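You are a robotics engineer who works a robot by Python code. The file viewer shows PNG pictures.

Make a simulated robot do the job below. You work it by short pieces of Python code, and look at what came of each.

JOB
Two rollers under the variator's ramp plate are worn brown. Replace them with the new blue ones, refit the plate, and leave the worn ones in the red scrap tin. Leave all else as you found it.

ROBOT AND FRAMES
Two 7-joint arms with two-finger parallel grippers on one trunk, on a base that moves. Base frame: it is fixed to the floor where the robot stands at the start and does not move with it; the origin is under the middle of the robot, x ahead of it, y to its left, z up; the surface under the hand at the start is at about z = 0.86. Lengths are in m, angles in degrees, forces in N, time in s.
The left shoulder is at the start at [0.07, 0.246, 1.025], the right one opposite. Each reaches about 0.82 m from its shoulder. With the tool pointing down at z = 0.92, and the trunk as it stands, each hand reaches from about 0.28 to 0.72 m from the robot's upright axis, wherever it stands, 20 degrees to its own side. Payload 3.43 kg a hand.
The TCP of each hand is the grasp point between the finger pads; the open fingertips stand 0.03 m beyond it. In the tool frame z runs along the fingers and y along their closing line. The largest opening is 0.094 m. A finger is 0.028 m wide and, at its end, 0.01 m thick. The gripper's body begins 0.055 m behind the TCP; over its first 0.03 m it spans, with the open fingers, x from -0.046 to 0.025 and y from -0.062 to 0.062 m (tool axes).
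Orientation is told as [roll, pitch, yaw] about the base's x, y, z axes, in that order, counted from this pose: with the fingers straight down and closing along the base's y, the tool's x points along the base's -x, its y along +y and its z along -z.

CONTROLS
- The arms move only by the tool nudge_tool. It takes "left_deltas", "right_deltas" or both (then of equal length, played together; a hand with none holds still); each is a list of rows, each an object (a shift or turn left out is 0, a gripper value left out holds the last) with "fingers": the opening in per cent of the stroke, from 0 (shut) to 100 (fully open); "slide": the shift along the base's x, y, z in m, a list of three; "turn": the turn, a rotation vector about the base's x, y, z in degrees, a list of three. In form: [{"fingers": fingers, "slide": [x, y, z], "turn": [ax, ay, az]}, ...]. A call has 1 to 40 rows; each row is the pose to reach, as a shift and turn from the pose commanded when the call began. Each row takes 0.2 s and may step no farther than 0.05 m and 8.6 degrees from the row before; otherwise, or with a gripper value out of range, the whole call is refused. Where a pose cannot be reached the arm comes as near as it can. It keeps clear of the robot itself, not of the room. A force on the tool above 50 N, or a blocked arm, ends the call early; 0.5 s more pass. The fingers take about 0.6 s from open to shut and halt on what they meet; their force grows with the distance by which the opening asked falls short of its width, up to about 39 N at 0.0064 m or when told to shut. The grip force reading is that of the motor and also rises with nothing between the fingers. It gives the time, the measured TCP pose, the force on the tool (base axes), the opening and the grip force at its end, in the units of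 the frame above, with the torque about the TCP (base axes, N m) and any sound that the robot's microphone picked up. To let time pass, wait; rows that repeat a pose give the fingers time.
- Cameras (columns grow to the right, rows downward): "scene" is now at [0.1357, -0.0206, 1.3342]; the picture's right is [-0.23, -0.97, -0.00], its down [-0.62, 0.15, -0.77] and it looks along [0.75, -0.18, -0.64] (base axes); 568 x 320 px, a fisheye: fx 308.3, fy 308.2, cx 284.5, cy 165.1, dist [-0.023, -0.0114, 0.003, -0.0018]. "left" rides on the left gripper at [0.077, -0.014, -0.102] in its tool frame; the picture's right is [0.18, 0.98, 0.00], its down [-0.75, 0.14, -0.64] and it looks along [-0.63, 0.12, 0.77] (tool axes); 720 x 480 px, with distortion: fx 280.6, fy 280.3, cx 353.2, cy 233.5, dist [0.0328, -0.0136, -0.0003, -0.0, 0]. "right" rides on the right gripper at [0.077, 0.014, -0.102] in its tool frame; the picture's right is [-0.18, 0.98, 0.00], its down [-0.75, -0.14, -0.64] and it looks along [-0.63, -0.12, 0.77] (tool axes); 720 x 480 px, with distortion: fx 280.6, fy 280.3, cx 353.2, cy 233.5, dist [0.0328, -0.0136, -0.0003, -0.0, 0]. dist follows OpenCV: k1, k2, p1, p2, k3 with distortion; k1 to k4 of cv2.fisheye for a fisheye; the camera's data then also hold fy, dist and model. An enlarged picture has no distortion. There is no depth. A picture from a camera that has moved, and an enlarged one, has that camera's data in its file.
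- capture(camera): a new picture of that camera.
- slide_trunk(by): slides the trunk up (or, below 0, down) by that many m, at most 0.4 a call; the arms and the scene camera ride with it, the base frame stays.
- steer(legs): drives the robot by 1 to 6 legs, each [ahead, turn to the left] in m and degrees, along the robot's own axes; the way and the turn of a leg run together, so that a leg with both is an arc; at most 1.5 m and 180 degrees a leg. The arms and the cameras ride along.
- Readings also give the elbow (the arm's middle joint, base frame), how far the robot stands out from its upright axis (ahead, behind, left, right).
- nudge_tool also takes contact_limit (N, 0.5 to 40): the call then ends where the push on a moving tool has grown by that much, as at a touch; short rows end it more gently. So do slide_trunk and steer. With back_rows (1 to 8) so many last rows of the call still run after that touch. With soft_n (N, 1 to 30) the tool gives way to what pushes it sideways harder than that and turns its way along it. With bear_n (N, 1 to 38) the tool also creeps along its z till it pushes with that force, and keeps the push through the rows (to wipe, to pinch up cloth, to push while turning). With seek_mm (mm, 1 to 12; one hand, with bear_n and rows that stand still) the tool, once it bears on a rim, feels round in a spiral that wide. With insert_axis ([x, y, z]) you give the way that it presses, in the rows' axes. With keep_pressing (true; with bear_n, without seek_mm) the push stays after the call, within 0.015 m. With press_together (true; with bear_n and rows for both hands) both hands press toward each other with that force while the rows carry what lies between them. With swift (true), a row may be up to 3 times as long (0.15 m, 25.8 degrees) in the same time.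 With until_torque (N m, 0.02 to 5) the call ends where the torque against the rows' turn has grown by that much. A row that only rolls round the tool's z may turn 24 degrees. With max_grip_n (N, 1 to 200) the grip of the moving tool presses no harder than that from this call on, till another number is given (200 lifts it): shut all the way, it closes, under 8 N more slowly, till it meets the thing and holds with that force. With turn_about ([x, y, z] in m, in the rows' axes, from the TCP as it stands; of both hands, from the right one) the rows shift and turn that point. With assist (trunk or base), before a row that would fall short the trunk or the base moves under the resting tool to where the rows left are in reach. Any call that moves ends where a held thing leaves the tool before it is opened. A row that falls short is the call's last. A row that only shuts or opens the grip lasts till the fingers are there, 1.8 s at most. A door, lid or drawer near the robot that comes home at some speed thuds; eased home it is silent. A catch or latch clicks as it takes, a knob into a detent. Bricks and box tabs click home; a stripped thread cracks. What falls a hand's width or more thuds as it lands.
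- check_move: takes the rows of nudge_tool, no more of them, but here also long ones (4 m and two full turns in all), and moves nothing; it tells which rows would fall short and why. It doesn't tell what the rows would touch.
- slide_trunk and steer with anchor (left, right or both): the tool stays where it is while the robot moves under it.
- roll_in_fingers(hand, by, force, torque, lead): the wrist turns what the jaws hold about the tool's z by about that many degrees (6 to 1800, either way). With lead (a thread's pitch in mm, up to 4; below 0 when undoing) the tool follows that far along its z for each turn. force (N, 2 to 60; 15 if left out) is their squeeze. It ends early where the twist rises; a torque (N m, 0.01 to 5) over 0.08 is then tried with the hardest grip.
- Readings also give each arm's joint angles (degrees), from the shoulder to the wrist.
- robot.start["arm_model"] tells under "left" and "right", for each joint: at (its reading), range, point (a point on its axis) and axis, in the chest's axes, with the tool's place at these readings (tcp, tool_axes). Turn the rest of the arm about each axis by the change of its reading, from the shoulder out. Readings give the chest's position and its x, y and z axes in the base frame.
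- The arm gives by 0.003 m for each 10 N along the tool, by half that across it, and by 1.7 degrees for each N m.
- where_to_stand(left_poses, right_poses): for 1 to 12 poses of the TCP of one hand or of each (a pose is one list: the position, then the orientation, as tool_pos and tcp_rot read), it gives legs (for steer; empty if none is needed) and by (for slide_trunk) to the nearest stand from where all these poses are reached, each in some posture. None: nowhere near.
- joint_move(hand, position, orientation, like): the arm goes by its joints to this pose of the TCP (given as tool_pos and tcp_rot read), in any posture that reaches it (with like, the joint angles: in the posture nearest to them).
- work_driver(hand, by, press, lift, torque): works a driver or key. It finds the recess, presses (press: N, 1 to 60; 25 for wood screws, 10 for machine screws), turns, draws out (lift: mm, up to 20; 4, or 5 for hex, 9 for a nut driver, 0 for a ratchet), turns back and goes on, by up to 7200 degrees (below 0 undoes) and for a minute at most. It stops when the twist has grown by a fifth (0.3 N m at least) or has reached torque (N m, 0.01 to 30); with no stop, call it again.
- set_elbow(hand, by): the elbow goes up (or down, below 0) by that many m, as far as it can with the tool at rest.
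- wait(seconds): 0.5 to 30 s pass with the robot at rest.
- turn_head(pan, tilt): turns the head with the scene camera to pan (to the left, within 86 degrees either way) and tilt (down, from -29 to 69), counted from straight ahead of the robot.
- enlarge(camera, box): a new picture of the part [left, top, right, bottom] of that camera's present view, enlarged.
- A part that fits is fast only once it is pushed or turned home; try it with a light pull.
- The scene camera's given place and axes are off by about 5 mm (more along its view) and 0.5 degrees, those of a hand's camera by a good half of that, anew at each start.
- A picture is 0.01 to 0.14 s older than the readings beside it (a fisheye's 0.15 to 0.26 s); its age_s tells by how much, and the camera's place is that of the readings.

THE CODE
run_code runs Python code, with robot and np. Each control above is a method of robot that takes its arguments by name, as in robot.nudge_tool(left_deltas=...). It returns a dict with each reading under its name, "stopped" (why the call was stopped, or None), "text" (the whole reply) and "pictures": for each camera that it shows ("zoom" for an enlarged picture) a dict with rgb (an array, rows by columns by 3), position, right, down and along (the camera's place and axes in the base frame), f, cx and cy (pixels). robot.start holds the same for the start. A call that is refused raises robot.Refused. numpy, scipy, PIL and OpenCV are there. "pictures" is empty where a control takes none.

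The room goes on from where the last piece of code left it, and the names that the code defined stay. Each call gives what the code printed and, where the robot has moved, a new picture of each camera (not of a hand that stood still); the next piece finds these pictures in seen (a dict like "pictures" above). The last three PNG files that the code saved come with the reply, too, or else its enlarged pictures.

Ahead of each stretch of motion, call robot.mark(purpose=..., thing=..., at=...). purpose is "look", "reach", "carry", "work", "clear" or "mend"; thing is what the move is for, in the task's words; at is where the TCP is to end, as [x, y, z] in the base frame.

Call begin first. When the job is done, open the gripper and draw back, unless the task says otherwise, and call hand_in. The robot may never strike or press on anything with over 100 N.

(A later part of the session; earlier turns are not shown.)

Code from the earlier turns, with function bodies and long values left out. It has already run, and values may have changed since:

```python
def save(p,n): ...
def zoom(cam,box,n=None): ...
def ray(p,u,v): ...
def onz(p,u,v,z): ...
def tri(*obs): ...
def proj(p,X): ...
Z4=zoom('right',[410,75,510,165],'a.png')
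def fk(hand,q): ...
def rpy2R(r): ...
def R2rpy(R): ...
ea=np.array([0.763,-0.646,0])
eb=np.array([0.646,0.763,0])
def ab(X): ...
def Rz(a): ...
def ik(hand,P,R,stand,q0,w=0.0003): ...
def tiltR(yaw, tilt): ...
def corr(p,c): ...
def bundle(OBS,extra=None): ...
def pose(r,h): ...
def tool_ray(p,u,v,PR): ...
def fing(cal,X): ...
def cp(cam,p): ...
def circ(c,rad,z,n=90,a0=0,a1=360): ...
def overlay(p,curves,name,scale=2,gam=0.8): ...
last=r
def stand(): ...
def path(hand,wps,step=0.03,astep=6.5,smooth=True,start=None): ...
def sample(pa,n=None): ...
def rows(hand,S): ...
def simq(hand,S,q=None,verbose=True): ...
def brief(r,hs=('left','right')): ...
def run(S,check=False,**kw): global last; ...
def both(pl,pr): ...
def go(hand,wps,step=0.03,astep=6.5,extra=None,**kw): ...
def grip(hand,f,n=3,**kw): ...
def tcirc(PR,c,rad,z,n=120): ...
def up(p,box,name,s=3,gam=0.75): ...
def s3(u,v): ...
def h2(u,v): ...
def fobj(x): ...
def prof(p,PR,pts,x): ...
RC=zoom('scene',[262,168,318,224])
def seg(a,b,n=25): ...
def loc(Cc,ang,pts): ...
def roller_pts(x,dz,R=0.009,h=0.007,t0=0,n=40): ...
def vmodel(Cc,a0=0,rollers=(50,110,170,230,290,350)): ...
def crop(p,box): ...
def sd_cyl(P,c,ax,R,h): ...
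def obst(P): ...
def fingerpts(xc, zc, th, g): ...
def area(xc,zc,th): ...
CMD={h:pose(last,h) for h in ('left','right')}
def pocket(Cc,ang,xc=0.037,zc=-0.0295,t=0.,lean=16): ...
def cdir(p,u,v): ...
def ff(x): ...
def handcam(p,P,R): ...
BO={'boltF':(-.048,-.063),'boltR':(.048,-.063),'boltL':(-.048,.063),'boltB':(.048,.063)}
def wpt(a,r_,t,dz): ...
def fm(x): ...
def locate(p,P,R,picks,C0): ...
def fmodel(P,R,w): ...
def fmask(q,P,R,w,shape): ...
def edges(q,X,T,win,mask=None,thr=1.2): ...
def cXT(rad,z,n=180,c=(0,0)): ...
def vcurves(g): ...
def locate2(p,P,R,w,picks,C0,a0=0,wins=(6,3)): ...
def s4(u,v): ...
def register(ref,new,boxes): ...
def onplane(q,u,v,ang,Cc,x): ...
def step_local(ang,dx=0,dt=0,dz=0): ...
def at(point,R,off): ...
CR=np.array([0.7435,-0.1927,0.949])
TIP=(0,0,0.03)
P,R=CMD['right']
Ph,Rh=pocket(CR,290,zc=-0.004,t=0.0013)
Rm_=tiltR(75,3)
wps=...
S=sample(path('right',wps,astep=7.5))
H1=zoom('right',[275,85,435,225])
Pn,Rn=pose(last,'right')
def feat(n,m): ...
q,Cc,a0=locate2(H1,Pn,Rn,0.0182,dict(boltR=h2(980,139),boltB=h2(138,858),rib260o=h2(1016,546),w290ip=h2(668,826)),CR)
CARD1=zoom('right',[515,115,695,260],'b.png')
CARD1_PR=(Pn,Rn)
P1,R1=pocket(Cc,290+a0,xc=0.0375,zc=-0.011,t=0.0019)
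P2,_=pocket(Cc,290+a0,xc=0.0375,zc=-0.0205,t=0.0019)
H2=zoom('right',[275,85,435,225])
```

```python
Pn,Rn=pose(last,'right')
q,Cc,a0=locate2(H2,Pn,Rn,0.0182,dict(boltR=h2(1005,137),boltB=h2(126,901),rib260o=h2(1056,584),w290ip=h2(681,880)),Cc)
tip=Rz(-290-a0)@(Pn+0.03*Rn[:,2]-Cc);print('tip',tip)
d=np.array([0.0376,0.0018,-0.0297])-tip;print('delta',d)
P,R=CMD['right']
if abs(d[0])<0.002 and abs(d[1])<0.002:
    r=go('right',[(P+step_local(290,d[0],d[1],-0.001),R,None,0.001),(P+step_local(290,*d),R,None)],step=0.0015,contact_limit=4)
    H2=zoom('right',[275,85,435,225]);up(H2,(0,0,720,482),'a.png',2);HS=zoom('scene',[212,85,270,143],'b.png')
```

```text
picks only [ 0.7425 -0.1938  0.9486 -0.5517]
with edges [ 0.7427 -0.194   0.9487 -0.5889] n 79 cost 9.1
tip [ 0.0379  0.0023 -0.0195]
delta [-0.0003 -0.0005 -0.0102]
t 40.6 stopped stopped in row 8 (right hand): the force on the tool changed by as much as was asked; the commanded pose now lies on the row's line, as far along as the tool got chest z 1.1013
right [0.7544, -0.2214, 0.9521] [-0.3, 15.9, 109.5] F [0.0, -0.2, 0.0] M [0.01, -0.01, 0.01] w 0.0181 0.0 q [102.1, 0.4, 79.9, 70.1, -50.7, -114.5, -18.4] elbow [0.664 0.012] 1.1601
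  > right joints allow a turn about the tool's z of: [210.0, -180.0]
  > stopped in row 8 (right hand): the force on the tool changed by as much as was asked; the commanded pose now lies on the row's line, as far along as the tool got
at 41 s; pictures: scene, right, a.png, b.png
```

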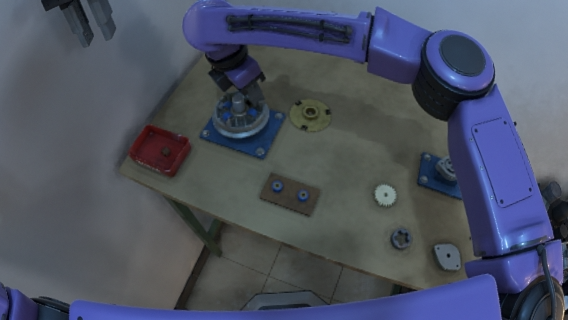

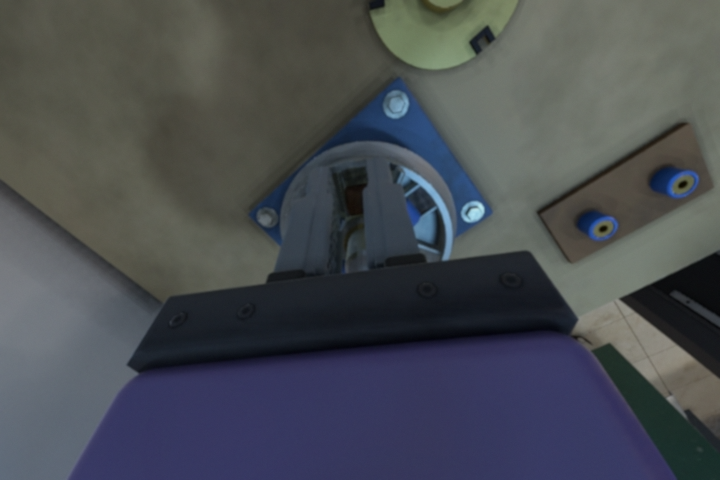

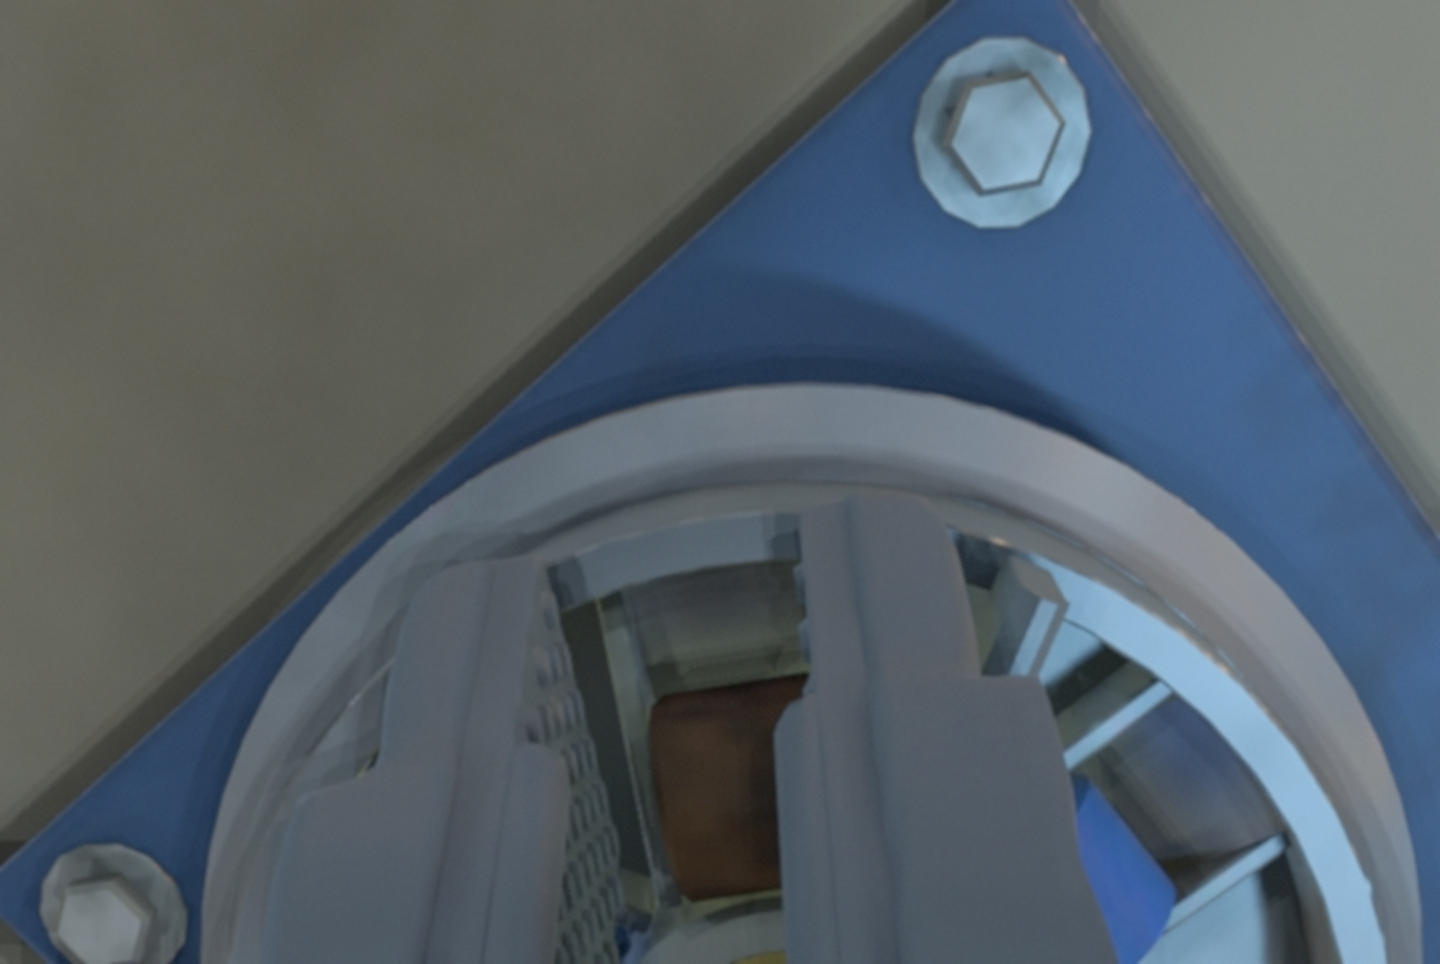

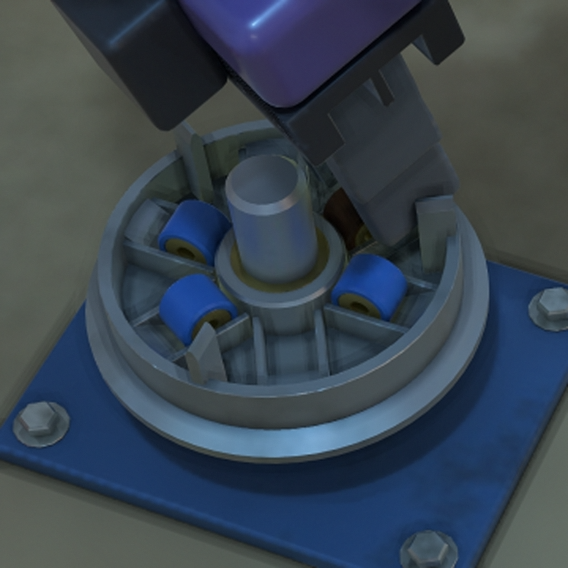

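```python
Pn,Rn=pose(last,'right')
q,Cc,a0=locate2(H2,Pn,Rn,0.0182,dict(boltR=h2(1006,133),boltB=h2(98,921),rib260o=h2(1063,603),w290ip=h2(670,903)),Cc)
tip=Rz(-290-a0)@(Pn+0.03*Rn[:,2]-Cc);print('tip',tip)
overlay(q,vmodel(Cc,a0)+[fmodel(Pn,Rn,0.0182)],'a.png',2)
up(HS,(280,120,480,340),'b.png',5,0.6)
robot.capture(camera='left');LL=zoom('left',[160,10,270,130]);up(LL,(0,0,720,482),'c.png',2)
print(obst(fingerpts(tip[0],tip[2],16,0.0182+2*tip[1]+0.001)))
```

```text
picks only [ 0.743  -0.1942  0.9501 -0.6501]
with edges [ 0.7432 -0.1943  0.9502 -0.6739] n 72 cost 9.2
tip [ 0.0376  0.0018 -0.027 ]
{'nb': np.float64(0.001186118409294382), 'boss': np.float64(0.008172348717644601), 'post': np.float64(0.008063318080675707), 'wall': np.float64(0.004181338567726914), 'rim': np.float64(0.003655964898897137)}
at 41 s; pictures: a.png, b.png, c.png
```

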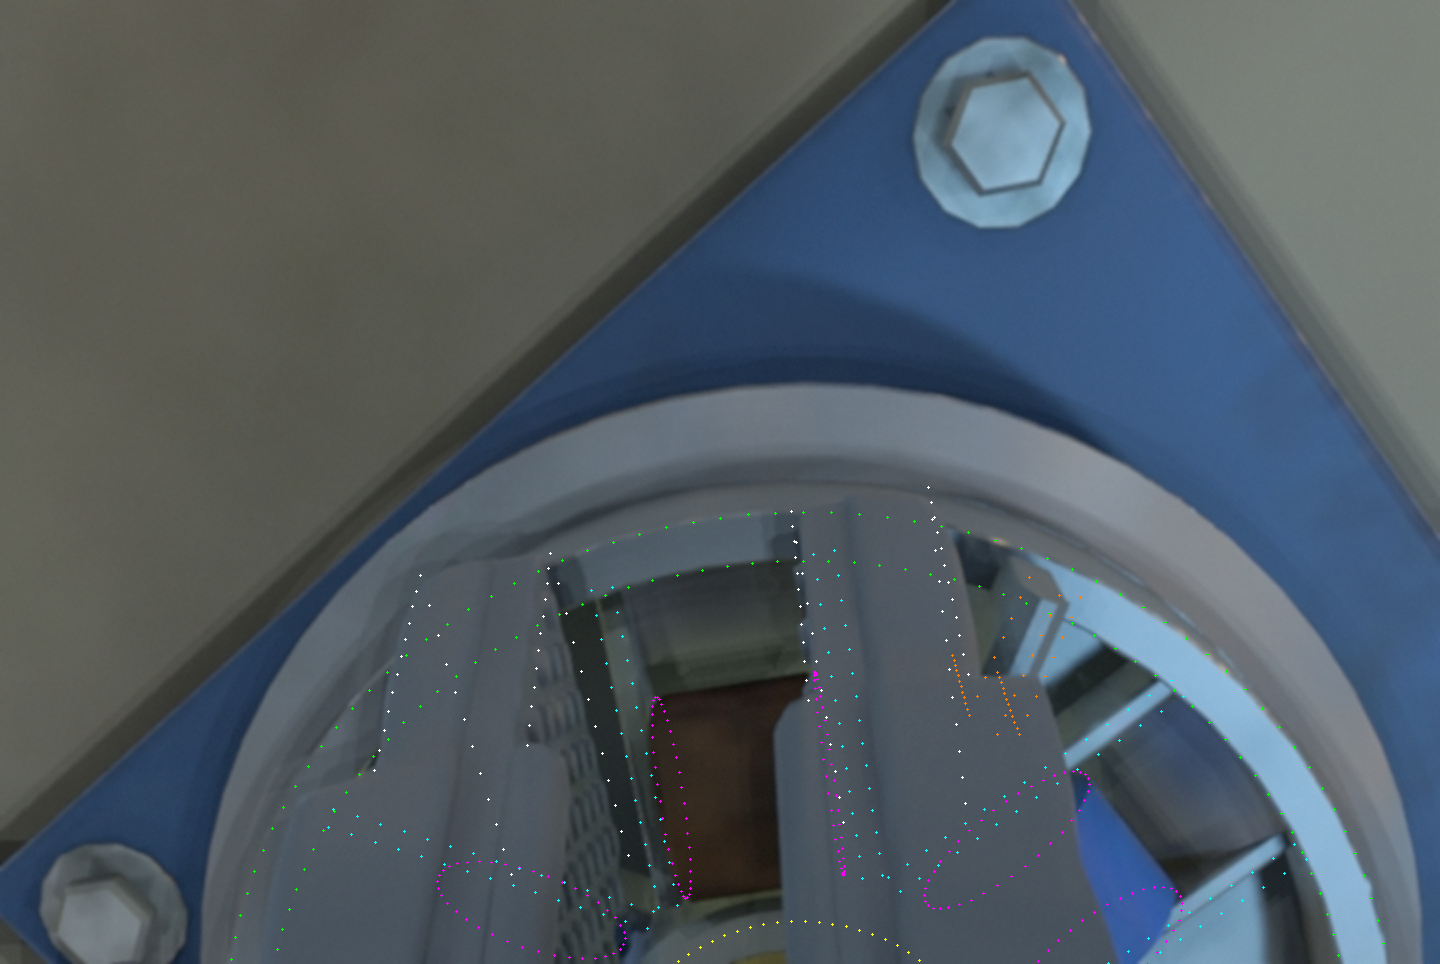

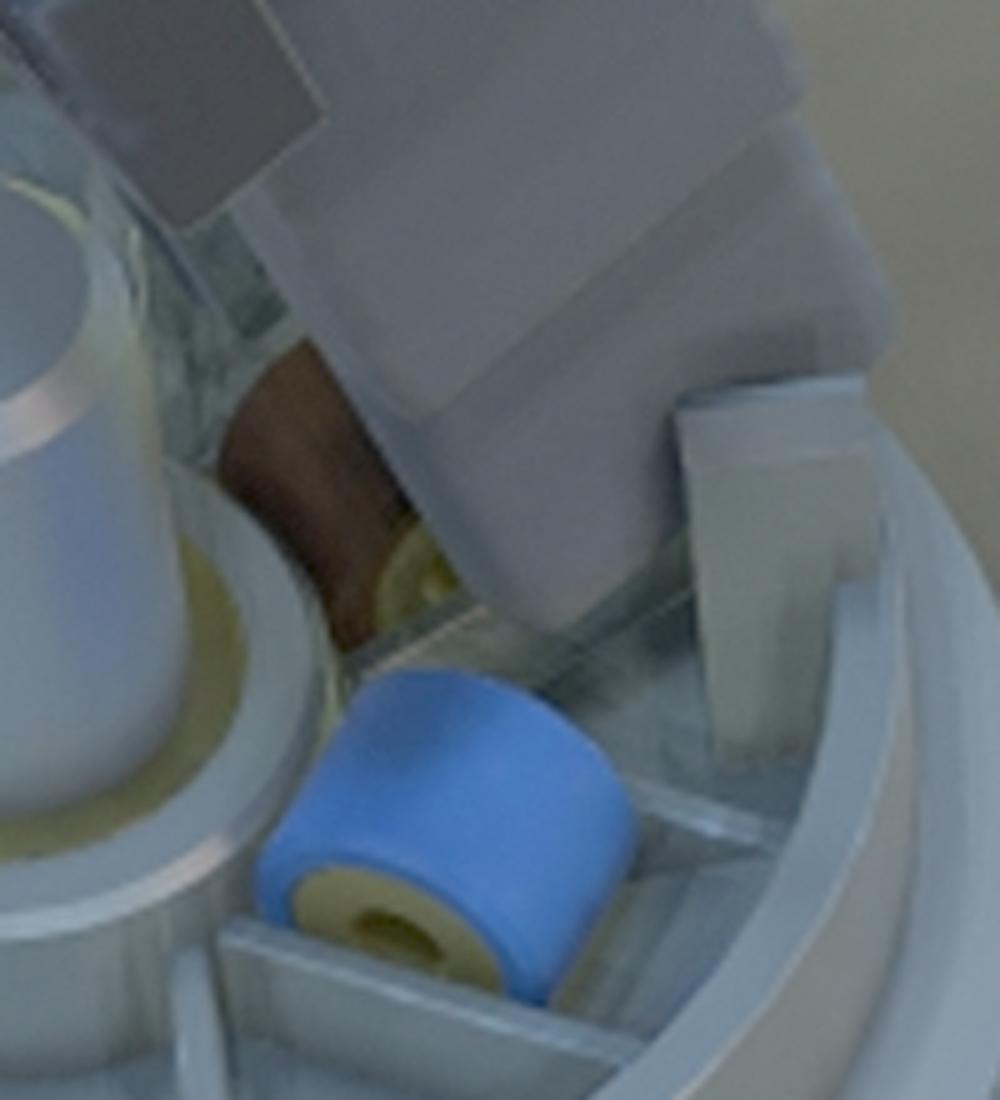

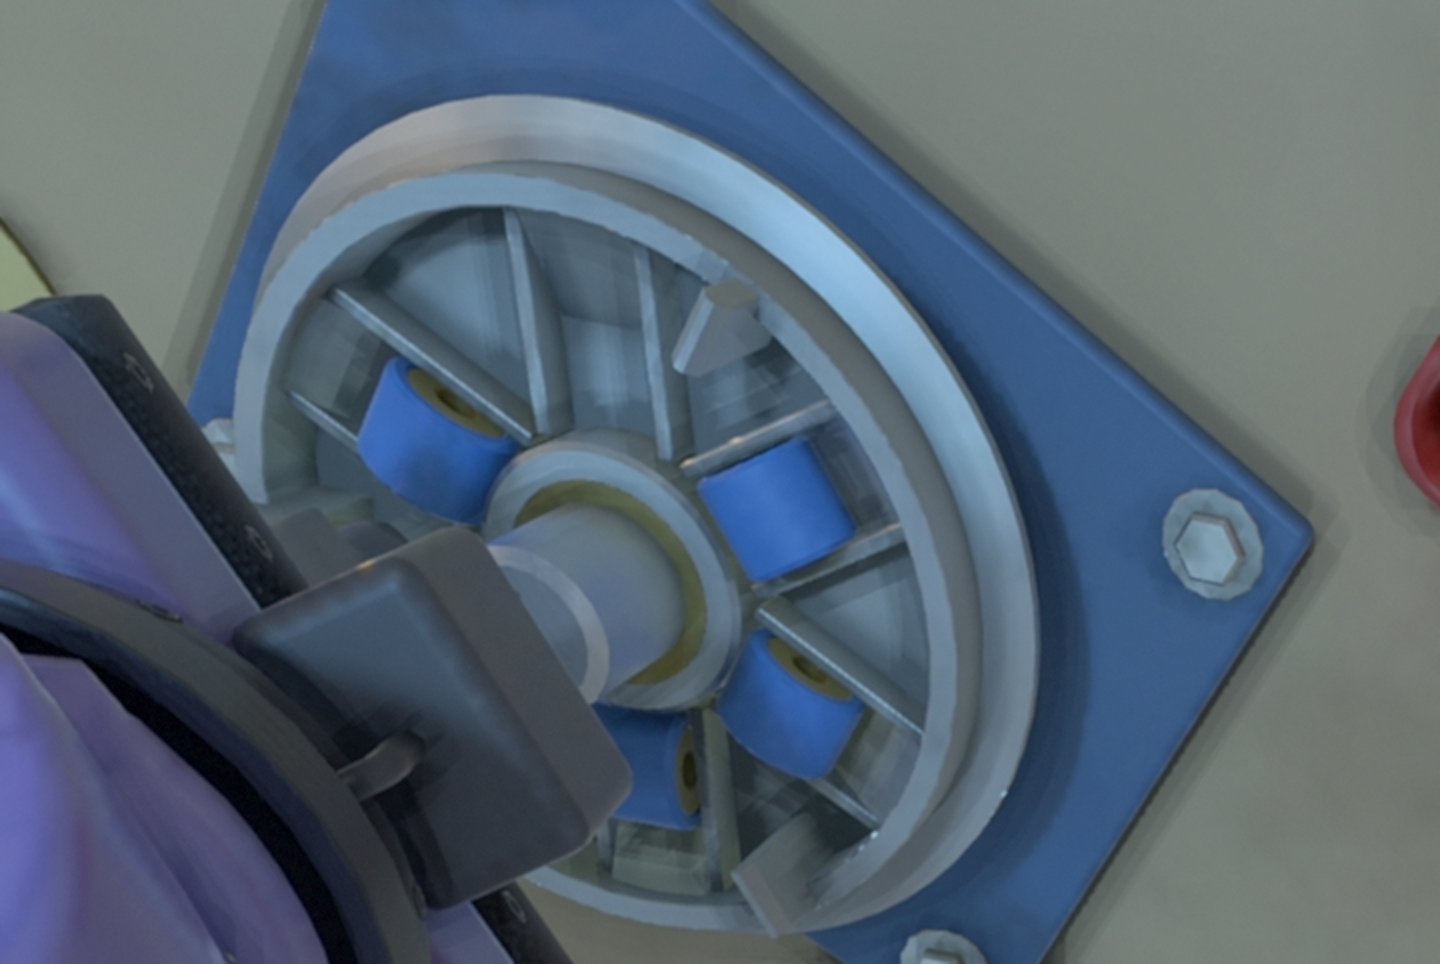

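```python
P,R=CMD['right']
r=go('right',[(P+step_local(290,0.0008,0,-0.0003),R,None,0.001),(P+step_local(290,0.0008,0,-0.0028),R,None)],step=0.001,contact_limit=5)
H2=zoom('right',[275,85,435,225]);up(H2,(0,0,720,482),'a.png',2);HS=zoom('scene',[212,85,270,143]);up(HS,(280,120,480,340),'b.png',4,0.6)
```

```text
t 42.1 stopped stopped in row 4 (right hand): the force on the tool changed by as much as was asked; the commanded pose now lies on the row's line, as far along as the tool got chest z 1.1013
right [0.7555, -0.2206, 0.9497] [-0.3, 15.8, 109.4] F [1.2, 2.9, 0.2] M [0.01, -0.01, -0.04] w 0.0176 0.2 q [102.1, 0.6, 79.7, 70.3, -50.8, -114.2, -18.5] elbow [0.665 0.011] 1.1559
  > right joints allow a turn about the tool's z of: [210.0, -180.0]
  > stopped in row 4 (right hand): the force on the tool changed by as much as was asked; the commanded pose now lies on the row's line, as far along as the tool got
at 42 s; pictures: scene, a.png, b.png
```

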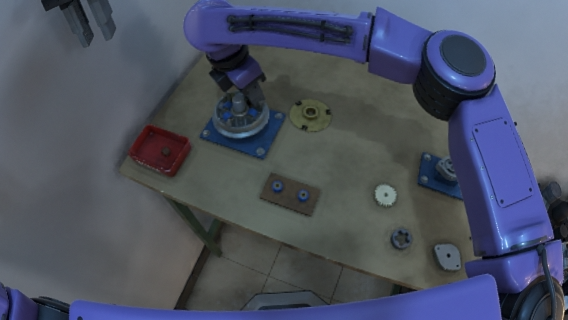

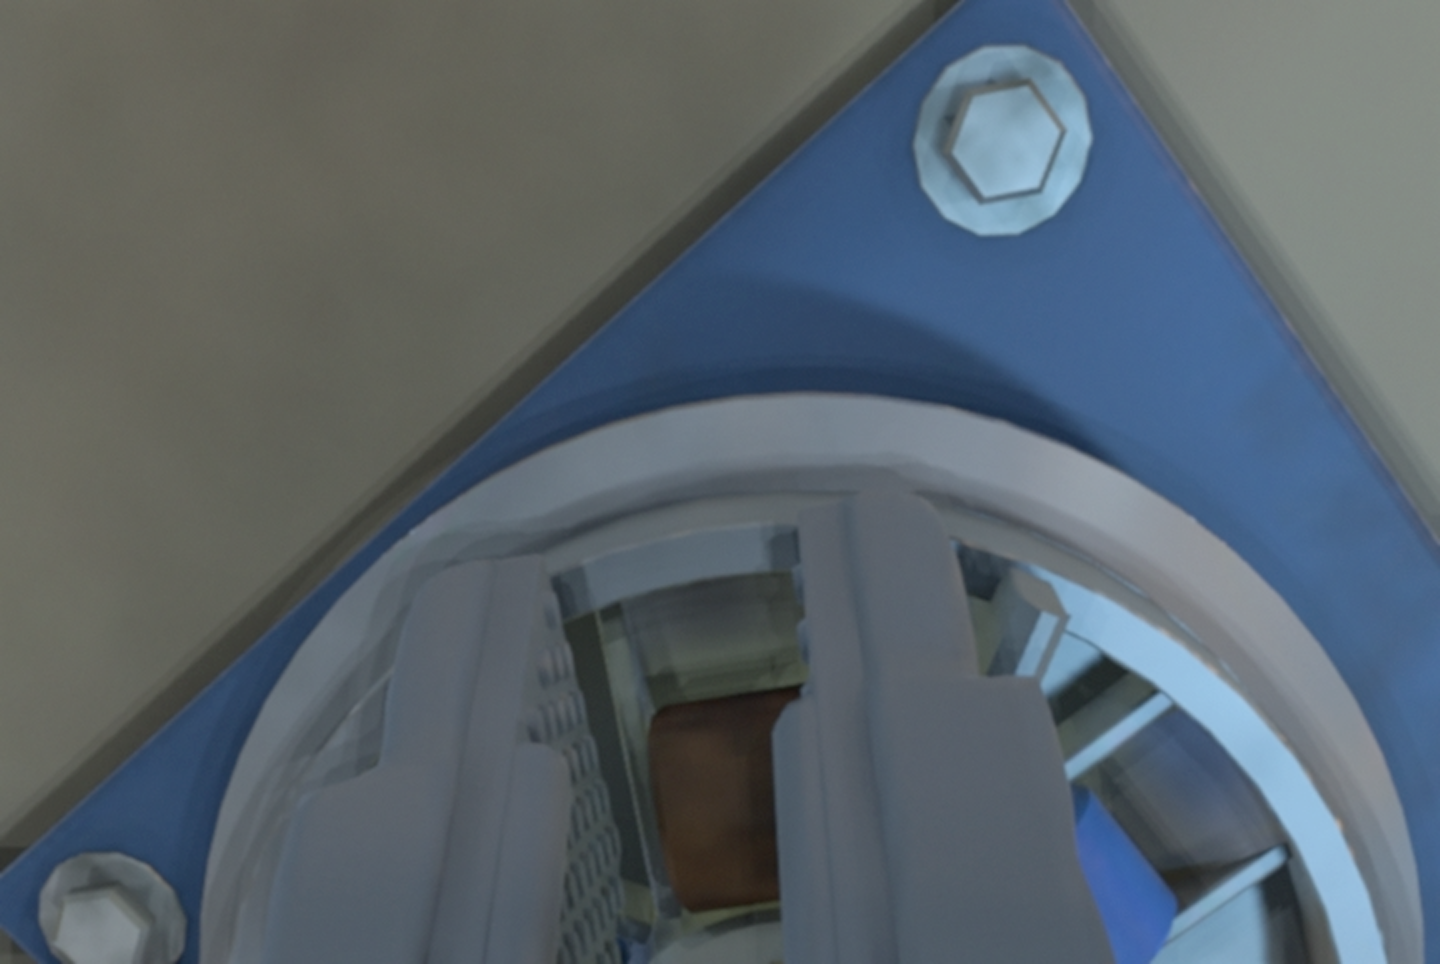

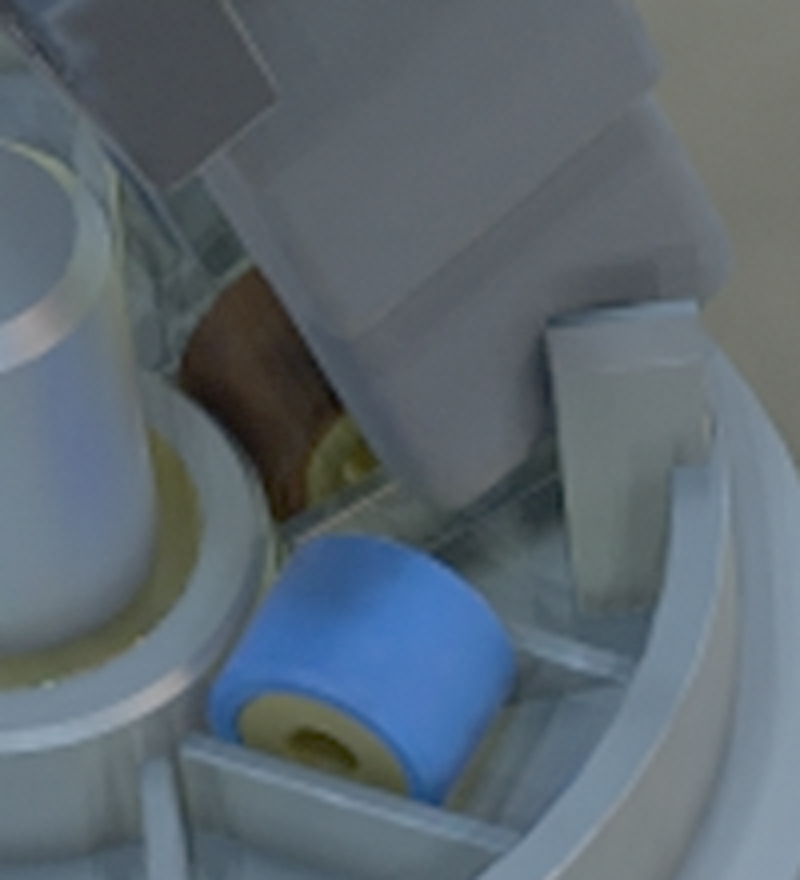

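```python
P,R=CMD['right'];P=P+step_local(290,0,-0.0008,-0.0005)
r=run({'right':[(P,R,0),(P,R,0),(P,R,0)]},max_grip_n=18)
H3=zoom('right',[275,85,435,225],'a.png');REF290=H3
if 0.011<r['right_width']<0.0155:
    P,R=CMD['right'];robot.mark(purpose='carry',thing='worn roller',at=[0.735,-0.03,0.90])
    r=go('right',[(P+[0,0,0.03],R,None)],step=0.006,contact_limit=8)
    H4=zoom('right',[275,85,435,225],'b.png');HS=zoom('scene',[212,85,270,143],'c.png')
```

```text
t 43.1 stopped None chest z 1.1014
right [0.755, -0.2222, 0.9518] [-0.3, 15.8, 109.4] F [-0.5, -0.4, 0.4] M [-0.05, 0.01, -0.02] w 0.0132 15.6 q [102.2, 0.8, 79.6, 70.7, -50.7, -114.1, -18.4] elbow [0.664 0.008] 1.159
  > right joints allow a turn about the tool's z of: [210.0, -180.0]
t 44.8 stopped None chest z 1.1013
right [0.7547, -0.2205, 0.9802] [-0.3, 15.8, 109.4] F [0.3, -0.3, -1.2] M [-0.02, 0.0, -0.01] w 0.0132 15.7 q [105.7, 0.4, 80.0, 69.7, -46.4, -116.4, -18.3] elbow [0.657 0.006] 1.1764
  > right joints allow a turn about the tool's z of: [210.0, -180.0]
at 45 s; pictures: scene, right, a.png, b.png, c.png
```

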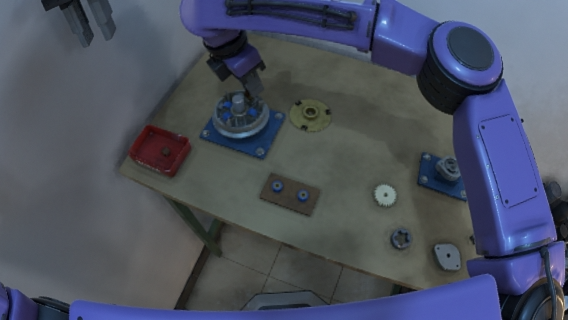

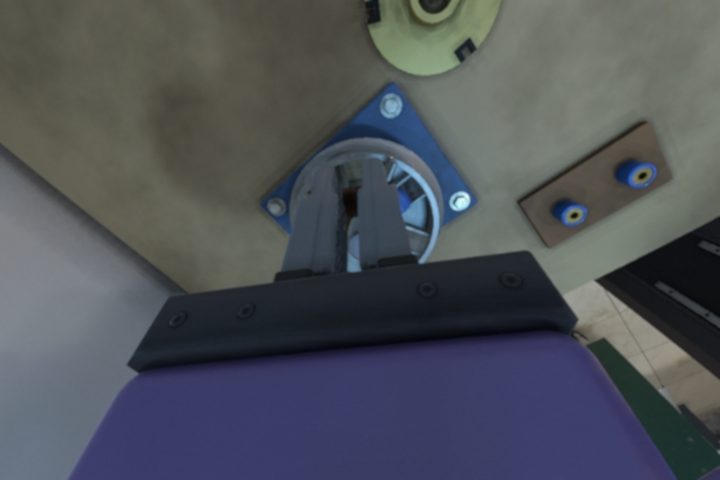

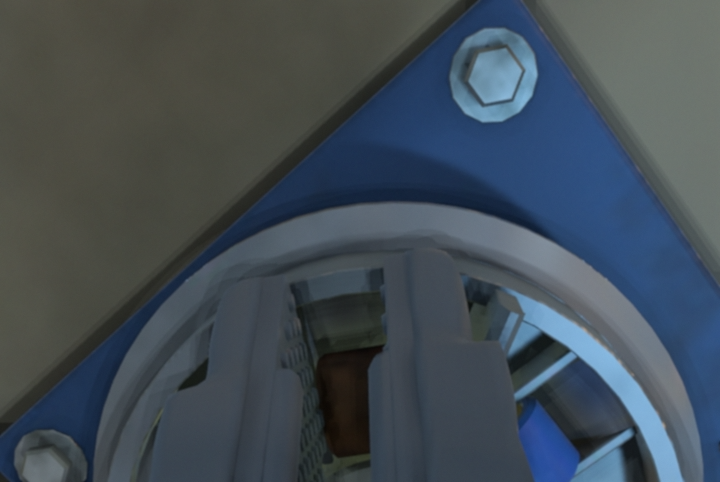

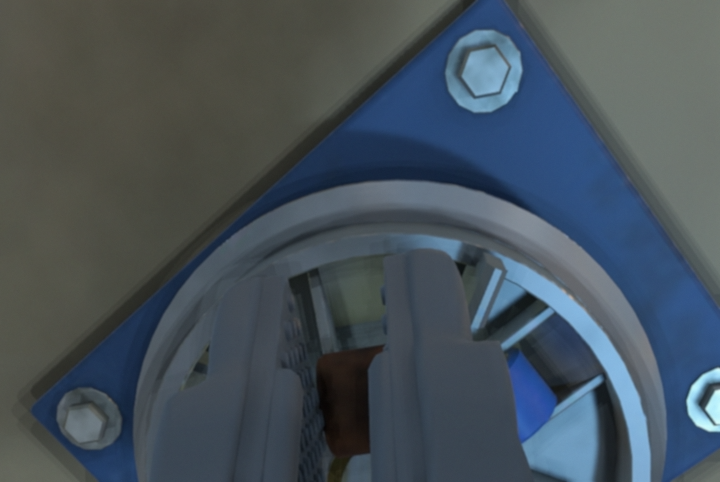

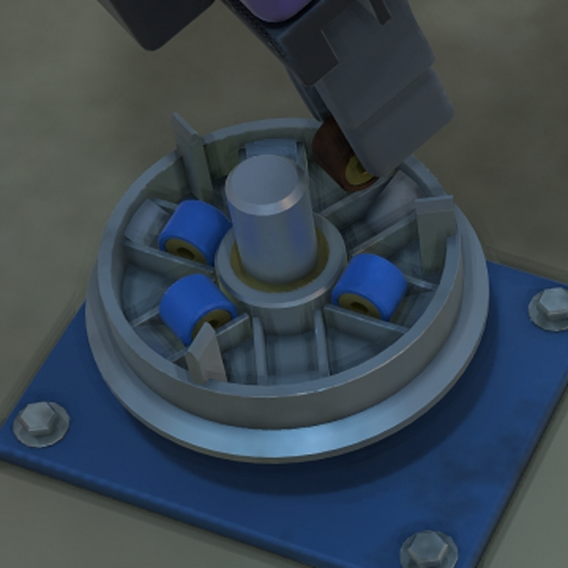

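```python
ROFF=(-0.0105,0,0.032);RT=tiltR(50,27);T2=0.563*ea+0.497*eb
P,R=CMD['right'];Rm_=tiltR(80,4)
wps=[(P+[0,0,0.025],R,None),(at([0.742,-0.12,0.975],Rm_,ROFF),Rm_,None),(at(T2+[-0.008,-0.018,0.925],RT,ROFF),RT,None),(at(T2+[0,0,0.895],RT,ROFF),RT,None,0.02),(at(T2+[0,0,0.88],RT,ROFF),RT,None,0.01)]
S=sample(path('right',wps,step=0.025));simq('right',S);ck=robot.check_move(right_deltas=rows('right',S+[(at(T2+[0,0,0.87],RT,ROFF),RT,None)]))['text'];print(ck)
if ck.startswith('every'):
    r=run({'right':S})
    if not r['stopped']:
        r=go('right',[(at(T2+[0,0,0.869],RT,ROFF),RT,None)],step=0.003,contact_limit=2.5)
        print('roller centre',np.array(r['right_tool_pos'])+rpy2R(r['right_tcp_rot'])@ROFF)
```

```text
right q [100. -13.  75.  71. -68. -60.  36.] elbow [0.626 0.064] 1.141 max b 0.064 err 0.0
every row is in reach
t 48.6 stopped None chest z 1.1013
right [0.734, -0.0034, 0.9059] [0.1, -26.9, 49.9] F [-0.2, 0.1, 0.5] M [-0.03, -0.02, -0.02] w 0.0132 15.5 q [100.6, -12.6, 74.3, 71.5, -67.0, -59.6, 36.0] elbow [0.628 0.061] 1.1455
  > right joints allow a turn about the tool's z of: [150.0, -210.0]
t 50.1 stopped stopped in row 4 (right hand): the force on the tool changed by as much as was asked; the commanded pose now lies on the row's line, as far along as the tool got chest z 1.1012
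right [0.7362, -0.0037, 0.898] [0.1, -26.9, 49.9] F [-0.4, -0.8, 0.1] M [0.01, -0.03, -0.01] w 0.0132 16.3 q [99.9, -13.3, 73.5, 70.5, -67.3, -58.7, 35.3] elbow [0.623 0.065] 1.1406
  > right joints allow a turn about the tool's z of: [140.0, -210.0]
  > stopped in row 4 (right hand): the force on the tool changed by as much as was asked; the commanded pose now lies on the row's line, as far along as the tool got
roller centre [0.7515 0.0146 0.8742]
at 50 s; pictures: scene, right
```

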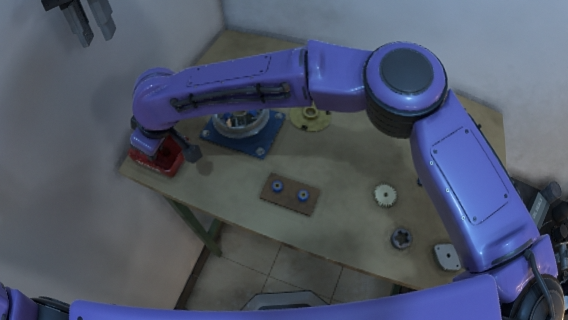

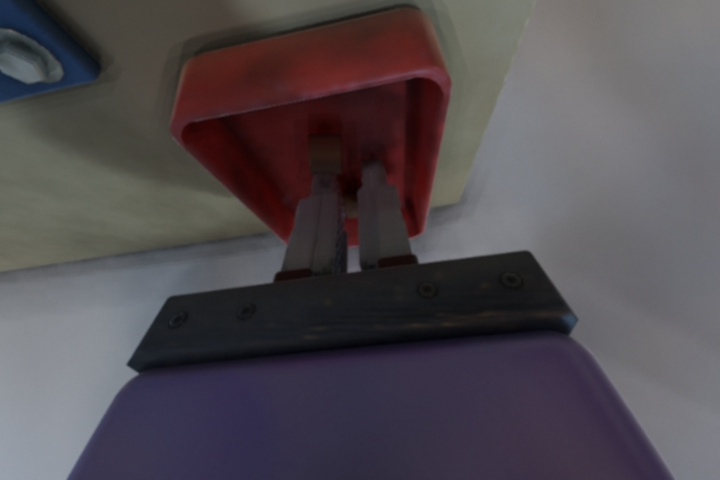

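```python
qa=handcam(CARD1,*CARD1_PR);qb=cp('scene',RC);qd=cp('right',Z4)
def b3(u,v): return (60+(u+.5)/3-.5,120+(v+.5)/3-.5)
N1,e=tri((qa,275,351),(qb,*b3(388,286)),(qd,455,344));print(N1,e)
N2,e=tri((qa,504,218),(qb,*b3(922,476)),(qd,301,240));print(N2,e)
print('card',tri((qa,84,302),(qb,*b3(263,17))),tri((qa,528,35),(qb,*b3(1280,372)),(qd,135,266)),tri((qa,190,461),(qb,*b3(20,527)),(qd,588,277)))
for n,(u,v) in dict(gear=(385,196),rotor=(401,238)).items(): print(n,onz(cp('scene',seen['scene']),u,v,0.865))
THP,THQ=20,52
def pickpose(top,yaw,dz=0.):
    R=tiltR(yaw,-THP);X=np.array(top)+[0,0,-0.0067+dz]   # axis crosses the tip edge 6.7 mm under the top
    return at(X,R,(0.003,0,0.03)),R
def laypose(xy,zcard,yaw,dz=0.):
    R=tiltR(yaw,THQ);X=np.array([xy[0],xy[1],zcard+0.0108+dz]);return at(X,R,(0.003,0,0.03)),R
def regrip(c,yaw,dz=0.):
    R=tiltR(yaw,-16);return at(np.array(c)+[0,0,dz],R,(-0.0095,0,0.0305)),R
zc=N1[2]-0.014;c1=np.r_[N1[:2],zc+0.009]
P,R=CMD['right']
seq=[(P+[-0.006,-0.006,0.04],R,None),(at([0.64,-0.12,0.96],tiltR(75,0),TIP),tiltR(75,0),None),(*pickpose(N1,92,0.025),None),(*pickpose(N1,92),None),(*laypose(N1,zc,92,0.01),None),(*laypose(N1,zc,92),None),(*regrip(c1,182,0.03),None),(*regrip(c1,182),None),(*regrip(c1+[0.05,0,0.09],150),None),(*pocket(CR,290,zc=0.01),None),(*pocket(CR,290),None),(*pocket(CR,290,zc=0.02),None),(*pickpose(N2,92,0.025),None),(*pickpose(N2,92),None),(*laypose(N1,zc,92),None),(*regrip(c1,2,0.03),None),(*pocket(CR,170,zc=0.01),None)]
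q=None;st=CMD['right']
for w in seq:
    q=simq('right',sample(path('right',[w],start=st)),q);st=(np.array(w[0]),w[1])
print(robot.check_move(right_deltas=rows('right',seq))['text'])
```

```text
[ 0.579  -0.2149  0.8773] [0.0027, 0.0036, 0.0012]
[ 0.5464 -0.2533  0.8775] [0.0027, 0.0037, 0.0012]
card (array([ 0.6167, -0.2138,  0.8612]), [0.003, 0.003]) (array([ 0.551 , -0.2901,  0.8639]), [0.0026, 0.0036, 0.0012]) (array([ 0.5736, -0.1783,  0.8632]), [0.0027, 0.0037, 0.0015])
gear [ 0.496  -0.4022  0.865 ]
rotor [ 0.409  -0.3942  0.865 ]
right q [104. -11.  77.  74. -64. -62.  37.] elbow [0.63  0.054] 1.163 max b 0.059 err 0.0
right q [115.   1.  80.  89. -35. -98.  24.] elbow [ 0.649 -0.001] 1.217 max b 0.043 err 0.0
right q [ 116.    4.   71.  107.  -40. -105.   21.] elbow [ 0.657 -0.019] 1.22 max b -0.006 err 0.0
right q [ 113.    3.   69.  107.  -44. -103.   21.] elbow [ 0.66  -0.012] 1.206 max b -0.012 err 0.0
right q [ 74.  53.  93. 121. -46. -59. -41.] elbow [ 0.681 -0.251] 1.048 max b -0.035 err 0.0
right q [ 73.  53.  93. 120. -47. -58. -42.] elbow [ 0.681 -0.251] 1.044 max b -0.251 err 0.0
right q [  97.   27.   87.  126.  -69. -102.  -65.] elbow [ 0.707 -0.116] 1.135 max b -0.116 err 0.0
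right q [  94.   27.   85.  127.  -75. -100.  -65.] elbow [ 0.709 -0.115] 1.116 max b -0.115 err 0.0
right q [ 111.   18.   84.  110.  -52. -108.  -39.] elbow [ 0.686 -0.08 ] 1.201 max b -0.08 err 0.0
right q [ 110.   -1.   75.   69.  -42. -112.  -22.] elbow [0.651 0.011] 1.195 max b 0.011 err 0.0
right q [ 107.   -1.   73.   70.  -47. -108.  -22.] elbow [0.657 0.013] 1.176 max b 0.013 err 0.0
right q [ 111.   -1.   75.   68.  -41. -113.  -22.] elbow [0.65  0.011] 1.2 max b 0.011 err 0.0
right q [123.  11.  66. 119. -41. -98.  19.] elbow [ 0.656 -0.056] 1.248 max b -0.005 err 0.0
right q [120.  10.  64. 119. -45. -96.  20.] elbow [ 0.661 -0.047] 1.235 max b -0.047 err 0.0
right q [ 80.  53.  86. 120. -44. -54. -45.] elbow [ 0.685 -0.248] 1.063 max b -0.069 err 0.0
right q [124.  11.  60. 104. -20. -86.  79.] elbow [ 0.655 -0.06 ] 1.253 max b -0.06 err 0.0
right q [ 118.   -6.   59.   61.   -3. -108.   83.] elbow [0.631 0.023] 1.22 max b 0.023 err 0.0
every row is in reach
at 50 s; pictures: scene
```

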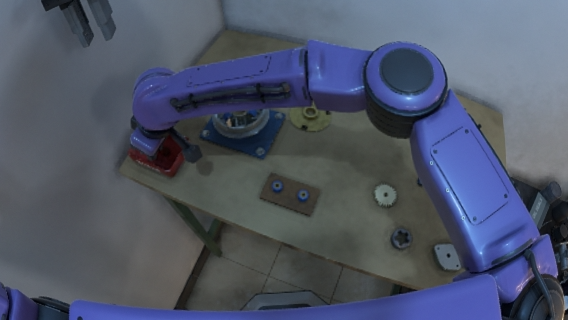

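```python
robot.mark(purpose='clear',thing='worn roller',at=[0.728,-0.012,0.945])
P,R=CMD['right']
r=run({'right':[(P,R,28),(P,R,28)]})
CMD['right']=pose(last,'right');P,R=CMD['right']
Ph,Rh=pickpose(N1,92,0.018);Rm_=tiltR(72,2)
wps=[(P+[-0.007,-0.008,0.042],R,None),(at([0.635,-0.115,0.945],Rm_,TIP),Rm_,None),(Ph+[0,0,0.015],Rh,None),(Ph,Rh,None,0.012)]
S=sample(path('right',wps,astep=7));simq('right',S);run({'right':S},check=True)
robot.mark(purpose='reach',thing='new blue roller',at=[float(x) for x in pickpose(N1,92)[0]])
r=run({'right':S})
K1=zoom('right',[275,85,435,225]);up(K1,(0,0,720,482),'a.png',2);KS=zoom('scene',[252,155,328,225],'b.png');TS=zoom('scene',[122,118,200,186],'c.png')
```

```text
t 51.0 stopped None chest z 1.1012
right [0.7357, -0.0032, 0.8957] [0.1, -26.9, 49.9] F [-0.2, 0.9, -0.1] M [0.02, -0.01, -0.01] w 0.0259 0.0 q [100.0, -13.1, 73.4, 70.7, -67.4, -58.6, 35.4] elbow [0.625 0.062] 1.1389
  > right joints allow a turn about the tool's z of: [140.0, -210.0]
right q [ 116.    4.   70.  107.  -41. -104.   21.] elbow [ 0.656 -0.016] 1.218 max b 0.056 err 0.0
every row is in reach
t 53.8 stopped None chest z 1.1002
right [0.5779, -0.2025, 0.9175] [0.3, 19.7, 92.1] F [0.5, -0.2, 0.4] M [-0.01, 0.01, -0.01] w 0.026 0.0 q [116.4, 4.4, 69.6, 107.6, -40.0, -103.6, 20.3] elbow [ 0.658 -0.02 ] 1.219
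  > right joints allow a turn about the tool's z of: [140.0, -230.0]
at 54 s; pictures: scene, right, a.png, b.png, c.png
```

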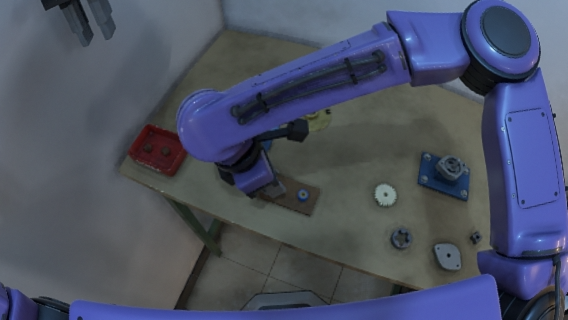

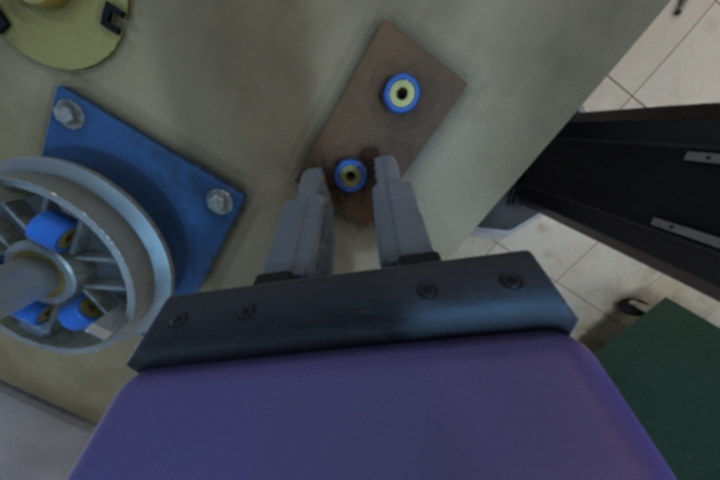

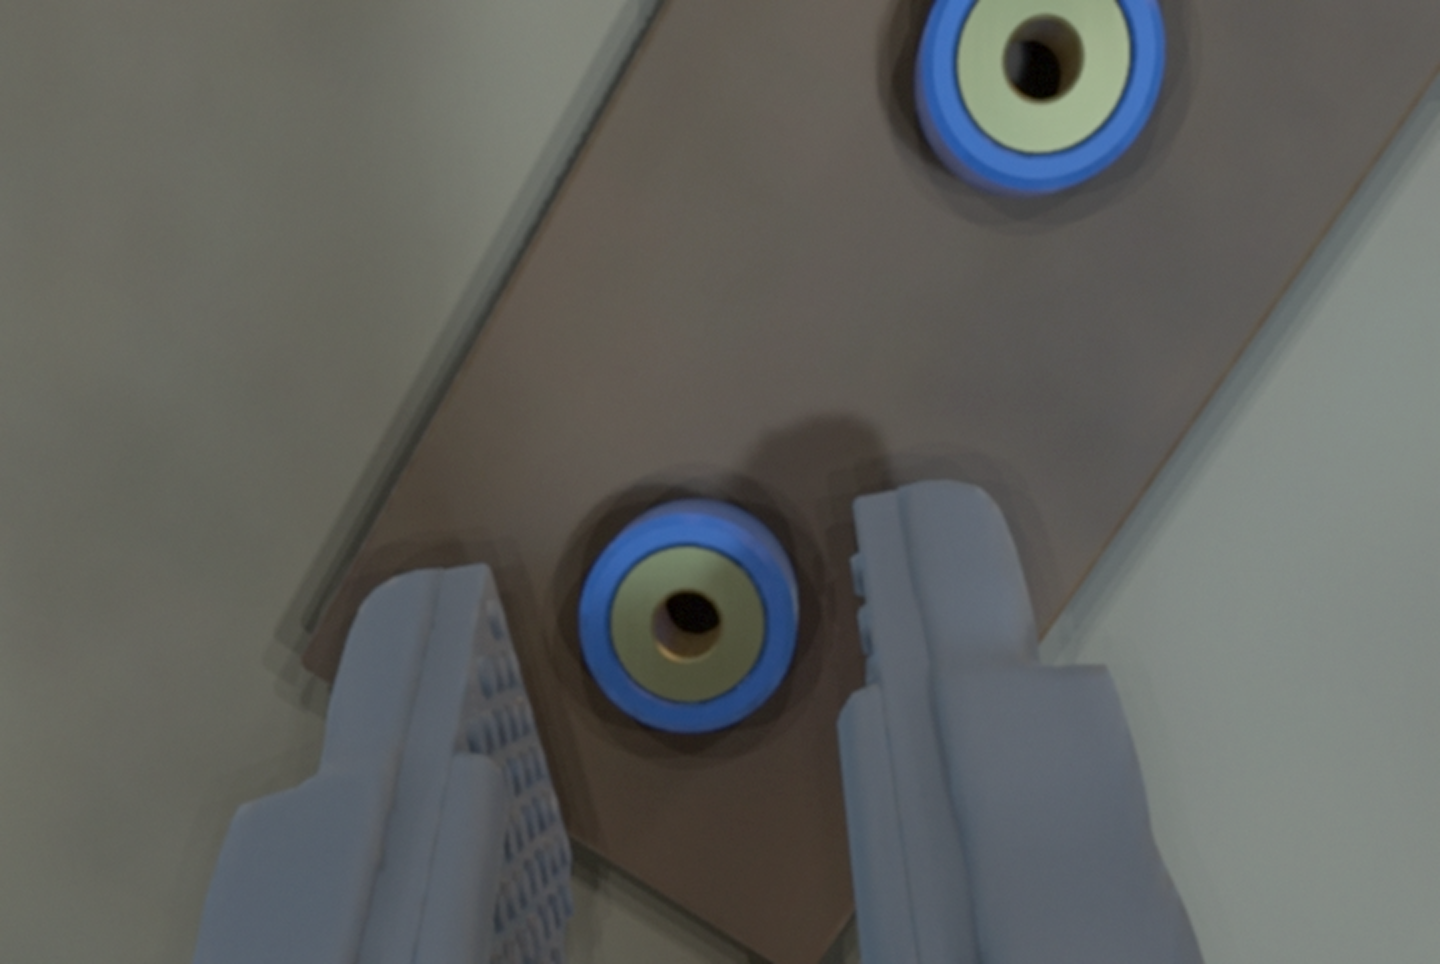

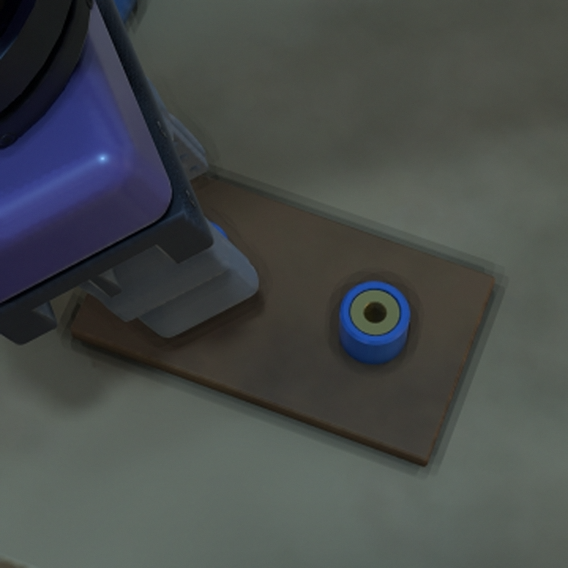

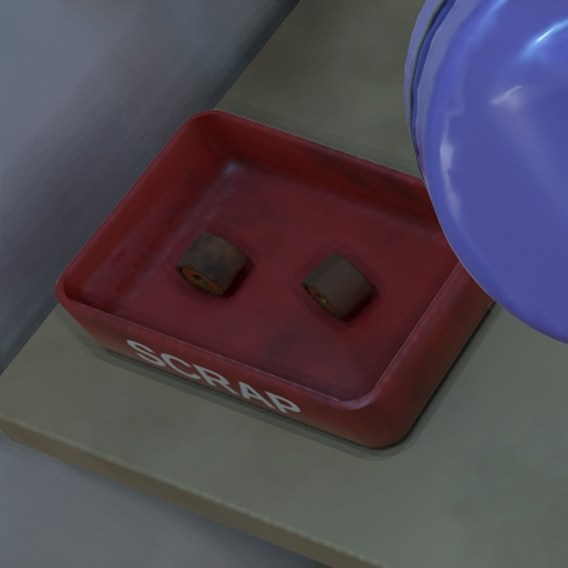

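```python
Pn,Rn=pose(last,'right');q=handcam(K1,Pn,Rn)
for z in (0.875,0.877,0.879,0.881):
    A=onz(q,*h2(688,625),z);B=onz(q,*h2(1044,57),z);print(z,A,B,np.linalg.norm(A-B),'dia',np.linalg.norm(onz(q,*h2(579,625),z-0.001)-onz(q,*h2(798,615),z-0.001)))
print(np.linalg.norm(N1-N2))
print(tri((q,*h2(688,625)),(qa,275,351)),tri((q,*h2(1044,57)),(qa,504,218)))
PU=zoom('scene',[410,140,480,210],'a.png')
qs_=cp('scene',PU)
```

```text
0.875 [ 0.5798 -0.216   0.875 ] [ 0.5466 -0.2552  0.875 ] 0.051317269552740276 dia 0.018781545881142604
0.877 [ 0.5796 -0.2163  0.877 ] [ 0.5469 -0.255   0.877 ] 0.05070146930173443 dia 0.01855751406216809
0.879 [ 0.5795 -0.2166  0.879 ] [ 0.5471 -0.2548  0.879 ] 0.050085669050728525 dia 0.018333482243193585
0.881 [ 0.5793 -0.2169  0.881 ] [ 0.5473 -0.2547  0.881 ] 0.049469868799722656 dia 0.018109450424219072
0.05036436287440265
(array([ 0.5794, -0.2172,  0.8795]), [0.0005, 0.0005]) (array([ 0.5471, -0.2553,  0.8795]), [0.0005, 0.0005])
at 54 s; pictures: a.png
```

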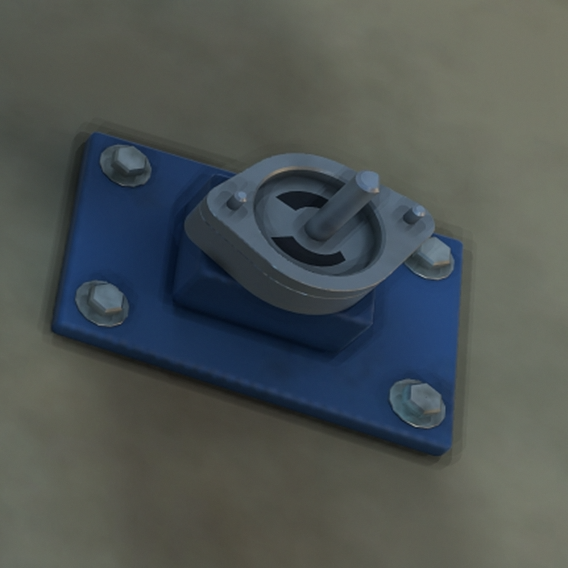

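```python
N1=np.array([0.5795,-0.2167,0.8795]);N2=np.array([0.5471,-0.2548,0.8795]);ZCARD=N1[2]-0.014
CMD['right']=(Pn,Rn);P,R=pickpose(N1,92)
r=go('right',[(P+[0,0,0.008],R,None,0.004),(P,R,None)],step=0.0025,contact_limit=3)
r=grip('right',0,n=2,max_grip_n=25)
K2=zoom('right',[275,85,435,225]);up(K2,(0,0,720,482),'a.png',2);KS=zoom('scene',[252,160,308,216],'b.png')
```

```text
t 55.4 stopped None chest z 1.1003
right [0.5771, -0.2033, 0.9003] [0.1, 20.5, 92.0] F [-0.1, 0.4, -0.3] M [-0.02, 0.02, -0.01] w 0.026 0.0 q [114.2, 3.5, 68.4, 107.2, -42.9, -103.0, 21.1] elbow [ 0.654 -0.012] 1.2114
  > right joints allow a turn about the tool's z of: [140.0, -230.0]
t 56.4 stopped None chest z 1.1003
right [0.5782, -0.2043, 0.9004] [0.1, 20.5, 92.0] F [0.2, -0.7, 1.1] M [0.01, -0.02, 0.0] w 0.0168 22.1 q [114.2, 3.6, 68.3, 107.3, -42.9, -102.9, 21.0] elbow [ 0.658 -0.01 ] 1.211
  > right joints allow a turn about the tool's z of: [140.0, -230.0]
at 56 s; pictures: scene, right, a.png, b.png
```

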